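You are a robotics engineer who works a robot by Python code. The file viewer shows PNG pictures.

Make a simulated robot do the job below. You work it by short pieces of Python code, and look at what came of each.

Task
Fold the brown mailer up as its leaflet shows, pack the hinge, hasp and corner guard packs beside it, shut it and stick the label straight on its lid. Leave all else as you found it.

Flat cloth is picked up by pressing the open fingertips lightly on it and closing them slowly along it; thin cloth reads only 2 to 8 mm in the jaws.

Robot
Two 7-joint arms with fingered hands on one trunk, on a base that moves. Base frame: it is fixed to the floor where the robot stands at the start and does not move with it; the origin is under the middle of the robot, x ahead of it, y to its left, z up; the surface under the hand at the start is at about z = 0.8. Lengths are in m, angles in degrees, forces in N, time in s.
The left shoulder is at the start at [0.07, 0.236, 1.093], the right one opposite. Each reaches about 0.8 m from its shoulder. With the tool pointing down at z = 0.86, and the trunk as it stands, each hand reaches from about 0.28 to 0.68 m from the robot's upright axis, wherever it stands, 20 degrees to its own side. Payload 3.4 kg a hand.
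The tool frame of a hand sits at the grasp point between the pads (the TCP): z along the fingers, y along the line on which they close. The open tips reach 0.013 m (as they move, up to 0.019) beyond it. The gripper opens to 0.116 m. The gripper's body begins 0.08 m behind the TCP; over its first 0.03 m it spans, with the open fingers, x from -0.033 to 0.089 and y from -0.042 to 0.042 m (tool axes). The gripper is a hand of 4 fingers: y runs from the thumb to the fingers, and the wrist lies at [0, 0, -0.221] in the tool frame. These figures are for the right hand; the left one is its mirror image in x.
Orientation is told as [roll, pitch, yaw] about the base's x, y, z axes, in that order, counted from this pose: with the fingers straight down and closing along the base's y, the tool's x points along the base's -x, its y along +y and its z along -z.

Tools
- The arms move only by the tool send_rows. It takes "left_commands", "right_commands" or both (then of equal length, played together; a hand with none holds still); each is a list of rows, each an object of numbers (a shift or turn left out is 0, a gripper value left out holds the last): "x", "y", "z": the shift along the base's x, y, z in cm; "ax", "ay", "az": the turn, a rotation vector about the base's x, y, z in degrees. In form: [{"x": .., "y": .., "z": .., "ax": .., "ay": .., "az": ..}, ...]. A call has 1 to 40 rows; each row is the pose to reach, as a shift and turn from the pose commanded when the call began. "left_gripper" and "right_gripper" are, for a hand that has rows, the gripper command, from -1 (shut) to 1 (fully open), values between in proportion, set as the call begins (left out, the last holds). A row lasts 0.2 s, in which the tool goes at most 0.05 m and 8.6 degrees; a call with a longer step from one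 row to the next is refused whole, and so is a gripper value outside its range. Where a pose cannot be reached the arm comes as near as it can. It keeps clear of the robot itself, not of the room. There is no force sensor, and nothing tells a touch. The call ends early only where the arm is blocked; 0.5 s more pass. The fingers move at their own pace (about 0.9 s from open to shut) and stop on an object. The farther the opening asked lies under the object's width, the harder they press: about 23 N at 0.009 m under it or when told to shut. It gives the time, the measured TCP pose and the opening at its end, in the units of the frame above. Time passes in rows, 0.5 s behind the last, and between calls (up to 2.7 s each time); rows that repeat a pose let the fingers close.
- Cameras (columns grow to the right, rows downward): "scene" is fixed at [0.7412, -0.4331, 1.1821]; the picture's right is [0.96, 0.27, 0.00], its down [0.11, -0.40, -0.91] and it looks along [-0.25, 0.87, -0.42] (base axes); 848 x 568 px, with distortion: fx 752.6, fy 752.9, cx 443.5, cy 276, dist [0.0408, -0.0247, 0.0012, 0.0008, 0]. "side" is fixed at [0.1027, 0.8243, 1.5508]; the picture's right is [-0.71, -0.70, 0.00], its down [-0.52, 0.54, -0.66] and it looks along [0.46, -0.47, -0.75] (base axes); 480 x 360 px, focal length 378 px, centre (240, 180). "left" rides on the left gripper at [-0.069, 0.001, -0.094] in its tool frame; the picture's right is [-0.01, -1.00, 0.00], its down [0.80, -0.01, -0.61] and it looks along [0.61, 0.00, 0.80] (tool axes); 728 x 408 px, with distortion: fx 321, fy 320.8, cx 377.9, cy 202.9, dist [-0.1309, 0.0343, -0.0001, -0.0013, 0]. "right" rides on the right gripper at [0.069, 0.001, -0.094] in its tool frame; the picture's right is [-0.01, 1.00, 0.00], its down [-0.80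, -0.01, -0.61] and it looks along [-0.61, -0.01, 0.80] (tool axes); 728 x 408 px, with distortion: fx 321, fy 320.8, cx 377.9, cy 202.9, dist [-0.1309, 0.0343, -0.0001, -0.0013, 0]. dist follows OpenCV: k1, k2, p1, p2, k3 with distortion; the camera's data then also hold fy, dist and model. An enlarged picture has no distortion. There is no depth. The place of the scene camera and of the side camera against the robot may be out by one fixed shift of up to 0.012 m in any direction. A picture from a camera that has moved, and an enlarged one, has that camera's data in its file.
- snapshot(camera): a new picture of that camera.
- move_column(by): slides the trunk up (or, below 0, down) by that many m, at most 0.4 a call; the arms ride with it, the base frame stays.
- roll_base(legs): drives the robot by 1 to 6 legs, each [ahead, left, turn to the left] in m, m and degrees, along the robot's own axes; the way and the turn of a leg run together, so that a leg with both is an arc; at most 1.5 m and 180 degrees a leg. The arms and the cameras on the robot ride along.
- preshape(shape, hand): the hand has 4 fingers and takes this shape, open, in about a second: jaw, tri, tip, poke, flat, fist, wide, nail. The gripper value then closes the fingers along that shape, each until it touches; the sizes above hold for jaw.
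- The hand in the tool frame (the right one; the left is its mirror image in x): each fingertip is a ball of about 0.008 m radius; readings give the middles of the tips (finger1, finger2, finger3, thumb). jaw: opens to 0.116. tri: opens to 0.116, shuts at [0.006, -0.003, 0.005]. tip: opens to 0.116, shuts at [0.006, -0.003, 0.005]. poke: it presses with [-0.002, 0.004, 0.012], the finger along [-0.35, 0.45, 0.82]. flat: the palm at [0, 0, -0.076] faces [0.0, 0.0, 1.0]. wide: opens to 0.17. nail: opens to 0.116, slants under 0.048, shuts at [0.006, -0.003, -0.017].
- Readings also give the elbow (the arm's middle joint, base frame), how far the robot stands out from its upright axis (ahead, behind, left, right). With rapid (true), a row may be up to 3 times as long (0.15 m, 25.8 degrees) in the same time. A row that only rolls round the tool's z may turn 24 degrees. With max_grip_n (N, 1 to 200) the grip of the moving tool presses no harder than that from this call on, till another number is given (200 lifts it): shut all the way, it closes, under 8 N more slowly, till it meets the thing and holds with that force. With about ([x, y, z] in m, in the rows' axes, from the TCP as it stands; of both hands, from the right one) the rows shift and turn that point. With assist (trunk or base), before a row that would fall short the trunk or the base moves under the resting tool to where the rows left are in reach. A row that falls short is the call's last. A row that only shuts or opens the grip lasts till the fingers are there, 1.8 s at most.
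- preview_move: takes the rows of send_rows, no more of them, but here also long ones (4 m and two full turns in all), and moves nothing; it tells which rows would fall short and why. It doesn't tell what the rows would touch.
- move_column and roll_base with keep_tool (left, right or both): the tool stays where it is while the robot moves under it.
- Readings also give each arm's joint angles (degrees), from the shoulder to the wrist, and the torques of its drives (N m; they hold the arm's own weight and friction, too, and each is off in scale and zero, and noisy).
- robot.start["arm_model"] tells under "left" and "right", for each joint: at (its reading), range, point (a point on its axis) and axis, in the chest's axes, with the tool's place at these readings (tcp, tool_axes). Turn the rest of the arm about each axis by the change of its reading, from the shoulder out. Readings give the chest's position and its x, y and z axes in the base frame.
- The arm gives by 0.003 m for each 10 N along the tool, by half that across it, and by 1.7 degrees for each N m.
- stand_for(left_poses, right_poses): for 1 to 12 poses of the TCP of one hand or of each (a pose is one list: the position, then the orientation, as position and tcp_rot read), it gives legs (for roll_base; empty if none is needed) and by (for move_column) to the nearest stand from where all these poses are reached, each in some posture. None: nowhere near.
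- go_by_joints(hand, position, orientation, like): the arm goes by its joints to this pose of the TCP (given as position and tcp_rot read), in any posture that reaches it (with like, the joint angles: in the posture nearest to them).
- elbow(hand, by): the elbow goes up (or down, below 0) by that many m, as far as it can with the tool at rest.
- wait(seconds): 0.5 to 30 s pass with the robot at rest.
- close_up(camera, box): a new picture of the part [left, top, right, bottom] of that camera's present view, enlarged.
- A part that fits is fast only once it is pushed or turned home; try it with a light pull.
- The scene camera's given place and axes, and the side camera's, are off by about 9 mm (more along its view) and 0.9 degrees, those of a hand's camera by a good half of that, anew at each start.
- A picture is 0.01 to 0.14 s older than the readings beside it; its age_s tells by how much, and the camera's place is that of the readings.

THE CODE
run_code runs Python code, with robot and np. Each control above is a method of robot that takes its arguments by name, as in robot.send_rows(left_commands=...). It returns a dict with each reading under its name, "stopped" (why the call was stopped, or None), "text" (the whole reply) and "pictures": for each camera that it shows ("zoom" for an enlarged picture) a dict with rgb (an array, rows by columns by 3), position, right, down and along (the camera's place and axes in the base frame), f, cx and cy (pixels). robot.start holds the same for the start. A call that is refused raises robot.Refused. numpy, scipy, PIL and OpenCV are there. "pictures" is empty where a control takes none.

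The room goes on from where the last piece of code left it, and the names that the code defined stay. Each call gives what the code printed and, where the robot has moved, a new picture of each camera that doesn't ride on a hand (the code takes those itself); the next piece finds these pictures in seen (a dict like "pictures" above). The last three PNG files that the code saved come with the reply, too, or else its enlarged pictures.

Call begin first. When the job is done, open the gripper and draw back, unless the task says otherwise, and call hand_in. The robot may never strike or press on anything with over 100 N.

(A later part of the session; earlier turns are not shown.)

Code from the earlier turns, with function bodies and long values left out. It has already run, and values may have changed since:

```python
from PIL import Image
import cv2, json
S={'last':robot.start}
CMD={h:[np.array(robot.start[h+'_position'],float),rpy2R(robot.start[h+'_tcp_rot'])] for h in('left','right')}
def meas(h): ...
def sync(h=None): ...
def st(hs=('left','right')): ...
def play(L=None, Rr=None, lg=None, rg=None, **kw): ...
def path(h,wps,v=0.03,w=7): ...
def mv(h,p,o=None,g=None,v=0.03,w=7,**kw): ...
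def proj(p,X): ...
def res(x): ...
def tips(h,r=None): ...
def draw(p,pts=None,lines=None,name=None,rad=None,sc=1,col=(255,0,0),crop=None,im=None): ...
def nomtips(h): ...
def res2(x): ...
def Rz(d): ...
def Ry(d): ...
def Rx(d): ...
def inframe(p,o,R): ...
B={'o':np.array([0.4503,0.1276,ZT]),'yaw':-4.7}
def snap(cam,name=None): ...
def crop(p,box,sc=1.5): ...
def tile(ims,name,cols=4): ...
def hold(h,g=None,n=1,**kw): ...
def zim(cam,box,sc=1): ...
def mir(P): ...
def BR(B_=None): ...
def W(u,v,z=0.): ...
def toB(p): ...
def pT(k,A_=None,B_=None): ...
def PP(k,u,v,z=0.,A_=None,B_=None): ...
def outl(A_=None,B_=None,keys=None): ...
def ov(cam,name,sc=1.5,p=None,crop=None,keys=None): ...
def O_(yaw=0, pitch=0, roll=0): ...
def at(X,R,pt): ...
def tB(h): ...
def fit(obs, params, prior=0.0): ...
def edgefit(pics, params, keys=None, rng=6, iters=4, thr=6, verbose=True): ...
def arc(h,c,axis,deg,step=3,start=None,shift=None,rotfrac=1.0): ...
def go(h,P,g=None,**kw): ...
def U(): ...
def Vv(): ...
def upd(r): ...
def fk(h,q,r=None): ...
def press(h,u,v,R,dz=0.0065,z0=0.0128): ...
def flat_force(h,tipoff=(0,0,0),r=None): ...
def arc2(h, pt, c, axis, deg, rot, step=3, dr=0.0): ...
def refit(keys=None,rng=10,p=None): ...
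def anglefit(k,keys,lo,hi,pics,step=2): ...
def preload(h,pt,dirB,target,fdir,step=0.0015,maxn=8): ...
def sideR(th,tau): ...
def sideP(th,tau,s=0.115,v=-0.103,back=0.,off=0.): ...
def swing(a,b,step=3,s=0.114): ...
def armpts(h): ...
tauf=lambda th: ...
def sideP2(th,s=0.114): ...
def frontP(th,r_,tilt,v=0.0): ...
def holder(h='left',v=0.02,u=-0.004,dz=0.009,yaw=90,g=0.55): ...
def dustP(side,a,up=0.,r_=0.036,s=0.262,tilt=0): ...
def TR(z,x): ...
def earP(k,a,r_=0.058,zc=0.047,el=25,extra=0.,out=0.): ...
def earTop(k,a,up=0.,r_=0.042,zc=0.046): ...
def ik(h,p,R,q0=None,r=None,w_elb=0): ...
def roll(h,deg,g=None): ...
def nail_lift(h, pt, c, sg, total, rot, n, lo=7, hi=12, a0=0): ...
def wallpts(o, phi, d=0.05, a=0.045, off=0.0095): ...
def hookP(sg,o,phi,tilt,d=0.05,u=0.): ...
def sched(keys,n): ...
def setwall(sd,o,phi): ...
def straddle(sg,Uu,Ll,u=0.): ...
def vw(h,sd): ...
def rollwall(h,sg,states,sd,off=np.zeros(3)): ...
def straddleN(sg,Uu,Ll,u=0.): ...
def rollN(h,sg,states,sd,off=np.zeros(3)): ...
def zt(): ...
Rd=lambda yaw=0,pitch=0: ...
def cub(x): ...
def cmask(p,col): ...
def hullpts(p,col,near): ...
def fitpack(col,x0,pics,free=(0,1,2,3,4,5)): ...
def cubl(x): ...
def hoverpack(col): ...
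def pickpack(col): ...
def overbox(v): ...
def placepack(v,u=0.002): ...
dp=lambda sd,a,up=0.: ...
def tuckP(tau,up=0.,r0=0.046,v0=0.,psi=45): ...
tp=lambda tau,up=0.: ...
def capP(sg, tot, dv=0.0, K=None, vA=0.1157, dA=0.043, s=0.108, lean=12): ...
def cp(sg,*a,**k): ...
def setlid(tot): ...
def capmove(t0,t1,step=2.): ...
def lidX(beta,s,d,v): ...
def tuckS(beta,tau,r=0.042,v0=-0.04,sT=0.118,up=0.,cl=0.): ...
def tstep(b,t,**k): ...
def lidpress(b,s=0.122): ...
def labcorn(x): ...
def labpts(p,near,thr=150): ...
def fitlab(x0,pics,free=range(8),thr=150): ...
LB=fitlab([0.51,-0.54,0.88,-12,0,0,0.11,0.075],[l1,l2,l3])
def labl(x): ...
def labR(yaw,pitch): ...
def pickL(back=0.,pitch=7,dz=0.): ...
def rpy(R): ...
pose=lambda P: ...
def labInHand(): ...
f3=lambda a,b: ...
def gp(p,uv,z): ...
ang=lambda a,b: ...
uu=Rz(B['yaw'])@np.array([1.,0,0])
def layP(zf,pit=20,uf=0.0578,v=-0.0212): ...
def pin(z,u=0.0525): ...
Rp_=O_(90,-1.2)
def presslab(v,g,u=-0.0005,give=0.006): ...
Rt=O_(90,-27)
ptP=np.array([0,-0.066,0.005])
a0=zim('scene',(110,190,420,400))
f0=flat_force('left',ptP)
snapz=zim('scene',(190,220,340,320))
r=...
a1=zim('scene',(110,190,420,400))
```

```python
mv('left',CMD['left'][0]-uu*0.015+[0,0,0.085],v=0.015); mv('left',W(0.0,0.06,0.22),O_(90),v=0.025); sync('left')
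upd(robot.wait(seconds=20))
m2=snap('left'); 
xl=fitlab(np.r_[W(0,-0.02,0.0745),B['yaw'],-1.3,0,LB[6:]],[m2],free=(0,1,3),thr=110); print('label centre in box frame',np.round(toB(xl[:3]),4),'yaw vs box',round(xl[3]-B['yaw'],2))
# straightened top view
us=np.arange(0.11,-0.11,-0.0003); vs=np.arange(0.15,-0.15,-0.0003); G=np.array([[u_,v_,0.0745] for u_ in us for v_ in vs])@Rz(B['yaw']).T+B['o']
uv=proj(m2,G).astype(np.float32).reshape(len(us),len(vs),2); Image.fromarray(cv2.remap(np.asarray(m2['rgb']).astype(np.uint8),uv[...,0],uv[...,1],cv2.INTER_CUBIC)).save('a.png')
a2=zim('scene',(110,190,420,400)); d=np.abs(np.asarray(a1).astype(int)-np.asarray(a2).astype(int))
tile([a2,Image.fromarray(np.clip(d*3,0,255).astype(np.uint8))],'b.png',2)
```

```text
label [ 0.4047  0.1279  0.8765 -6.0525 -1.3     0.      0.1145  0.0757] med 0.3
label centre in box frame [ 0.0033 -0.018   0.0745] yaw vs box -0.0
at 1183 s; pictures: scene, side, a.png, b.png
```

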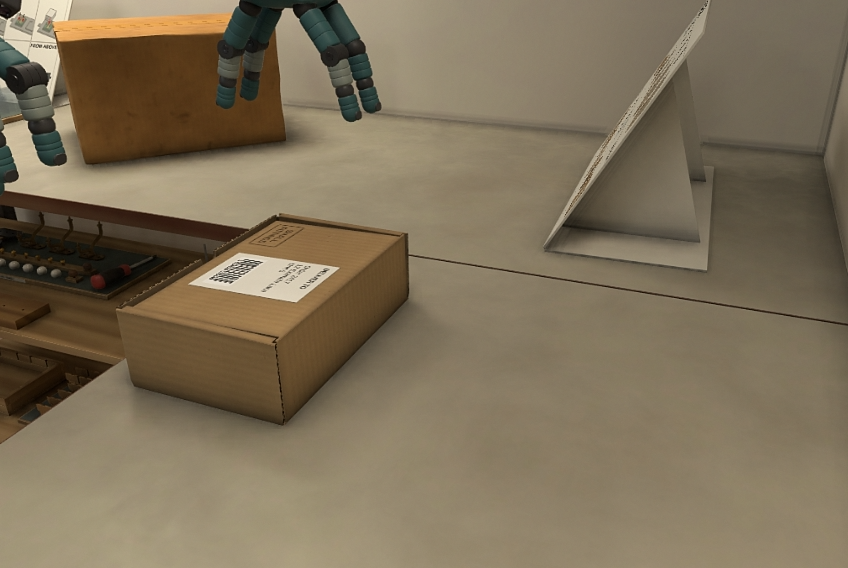

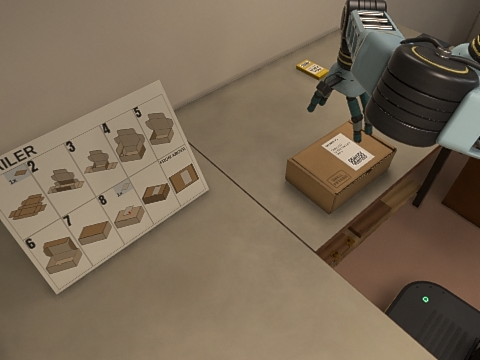

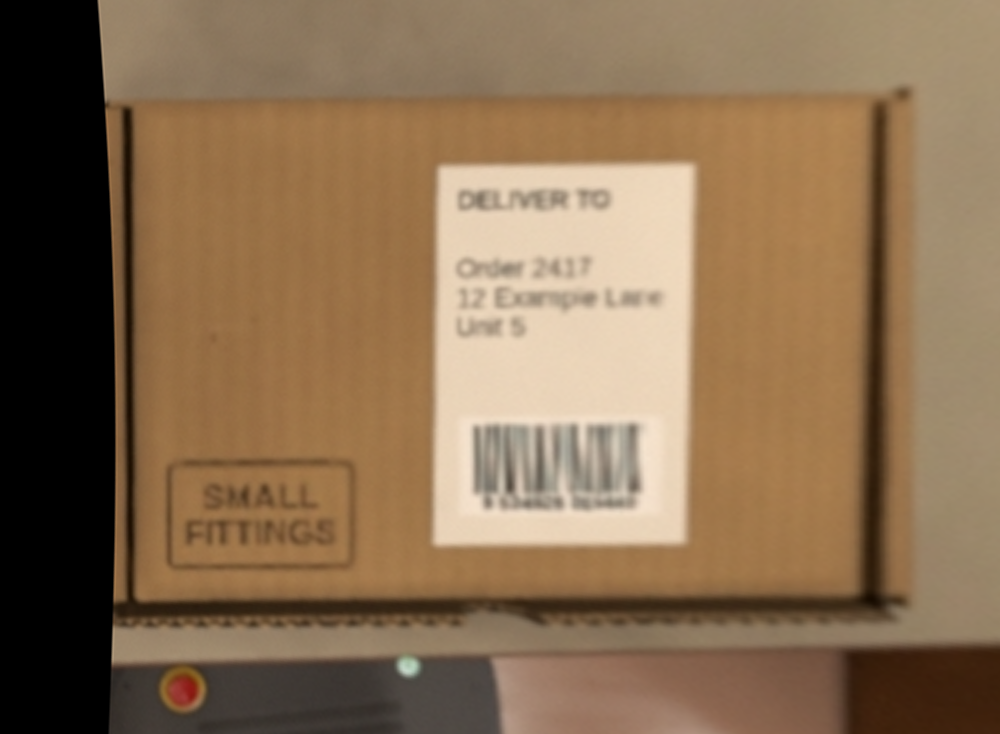

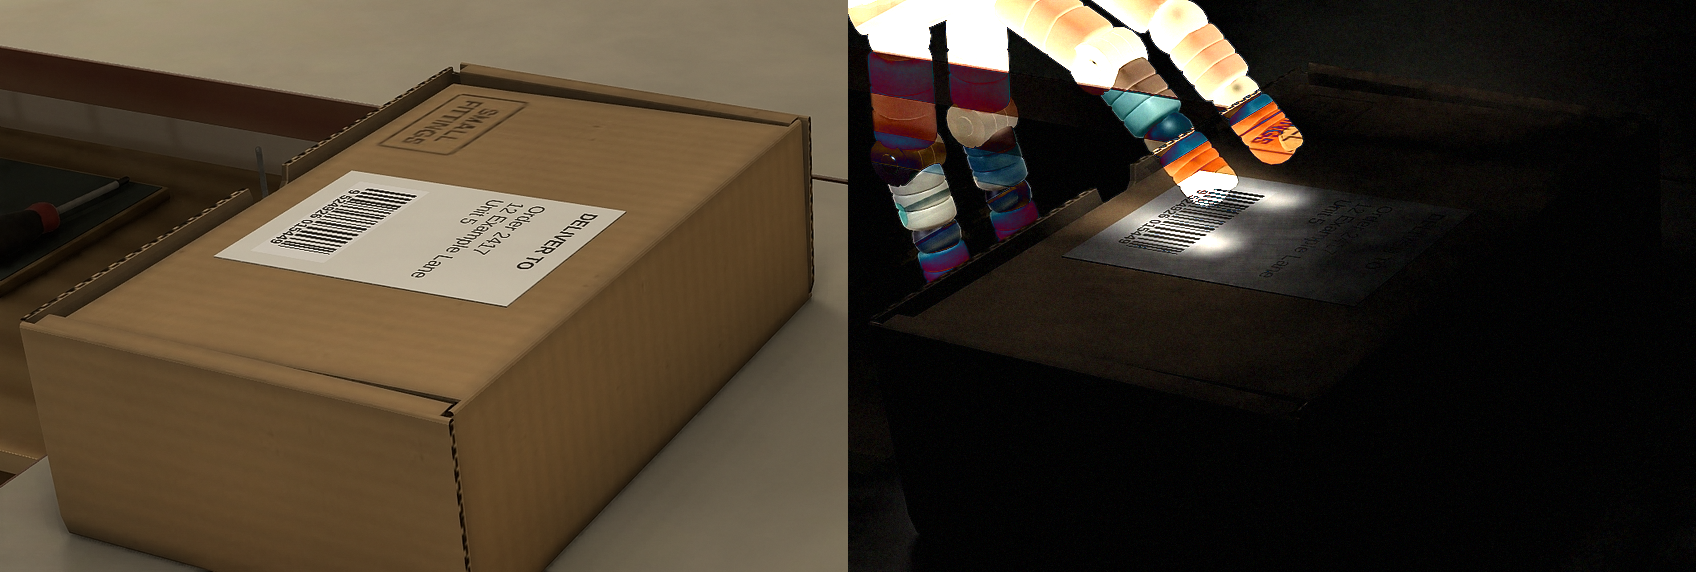

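```python
sync()
play(L=path('left',[(np.array([0.33,0.36,1.06]),O_(100))],0.03),Rr=path('right',[(np.array([0.30,-0.27,1.06]),labR(B['yaw'],80))],0.03),lg=1,rg=1); st()
upd(robot.wait(seconds=3))
zim('side',(270,20,470,230)).resize((960,720),Image.LANCZOS).save('a.png')
```

```text
left [0.3272, 0.3601, 1.06] [-0.1, -0.1, 94.1] gap 0.1161 err [-2.8  0.1  0. ] q [116.9, 69.9, -113.4, 115.1, -81.2, 88.0, 47.0] elb [0.0841, 0.5481, 1.2888]
right [0.2999, -0.2708, 1.0609] [9.9, 0.2, -95.8] gap 0.1153 err [-0.1 -0.8  0.9] q [83.0, 88.0, -75.5, 129.4, 87.3, -89.1, 47.5] elb [0.0148, -0.4464, 1.2484]
at 1188 s; pictures: scene, side, a.png
```

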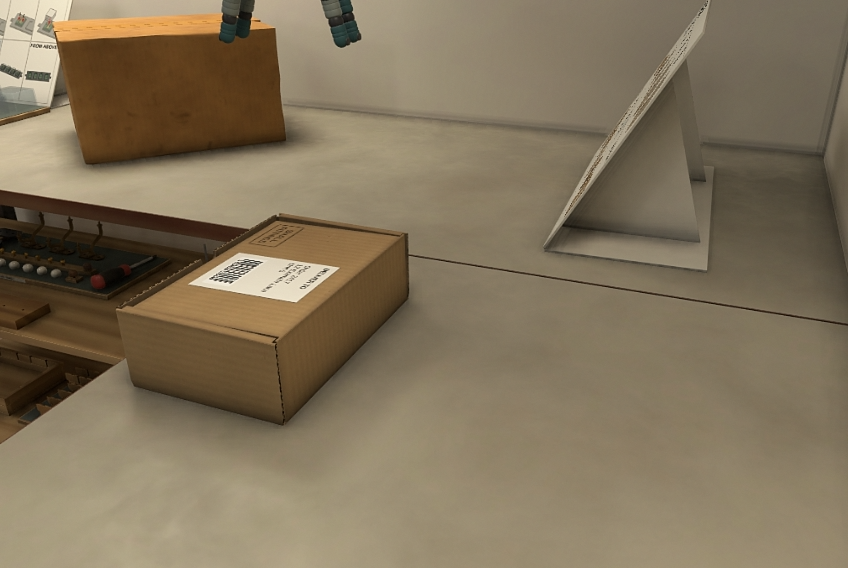

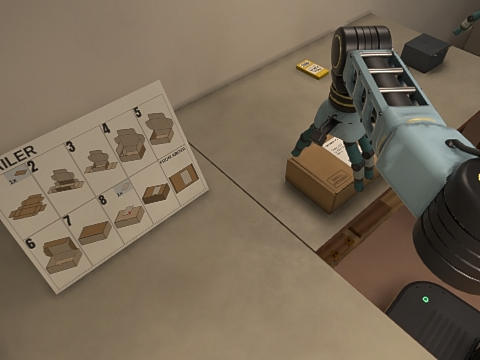

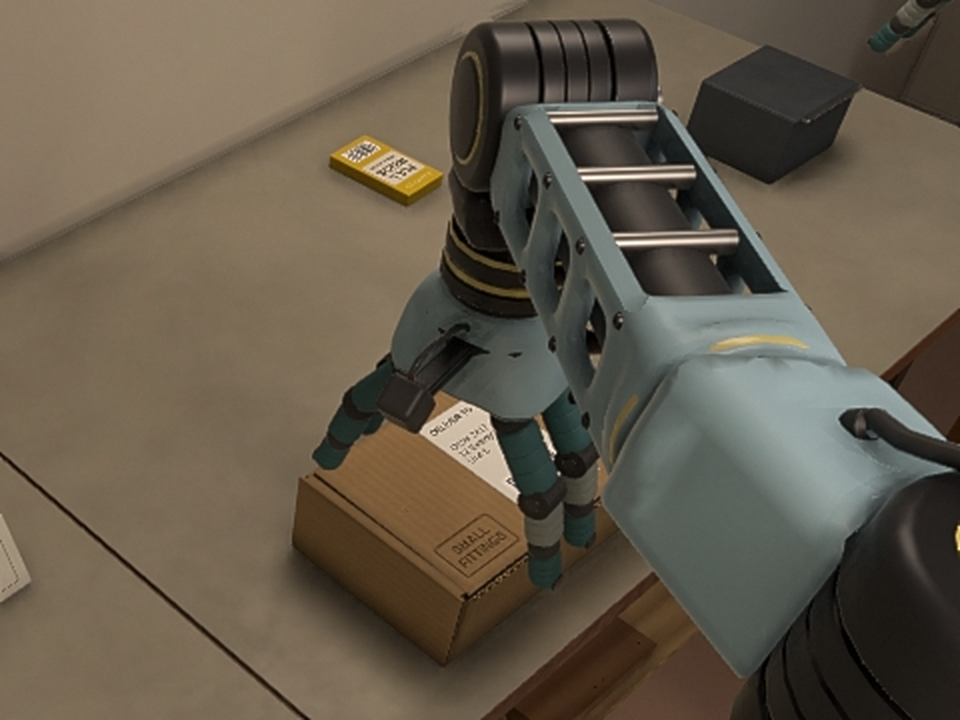

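Request:
hand_in()

```text
Handed in.
```

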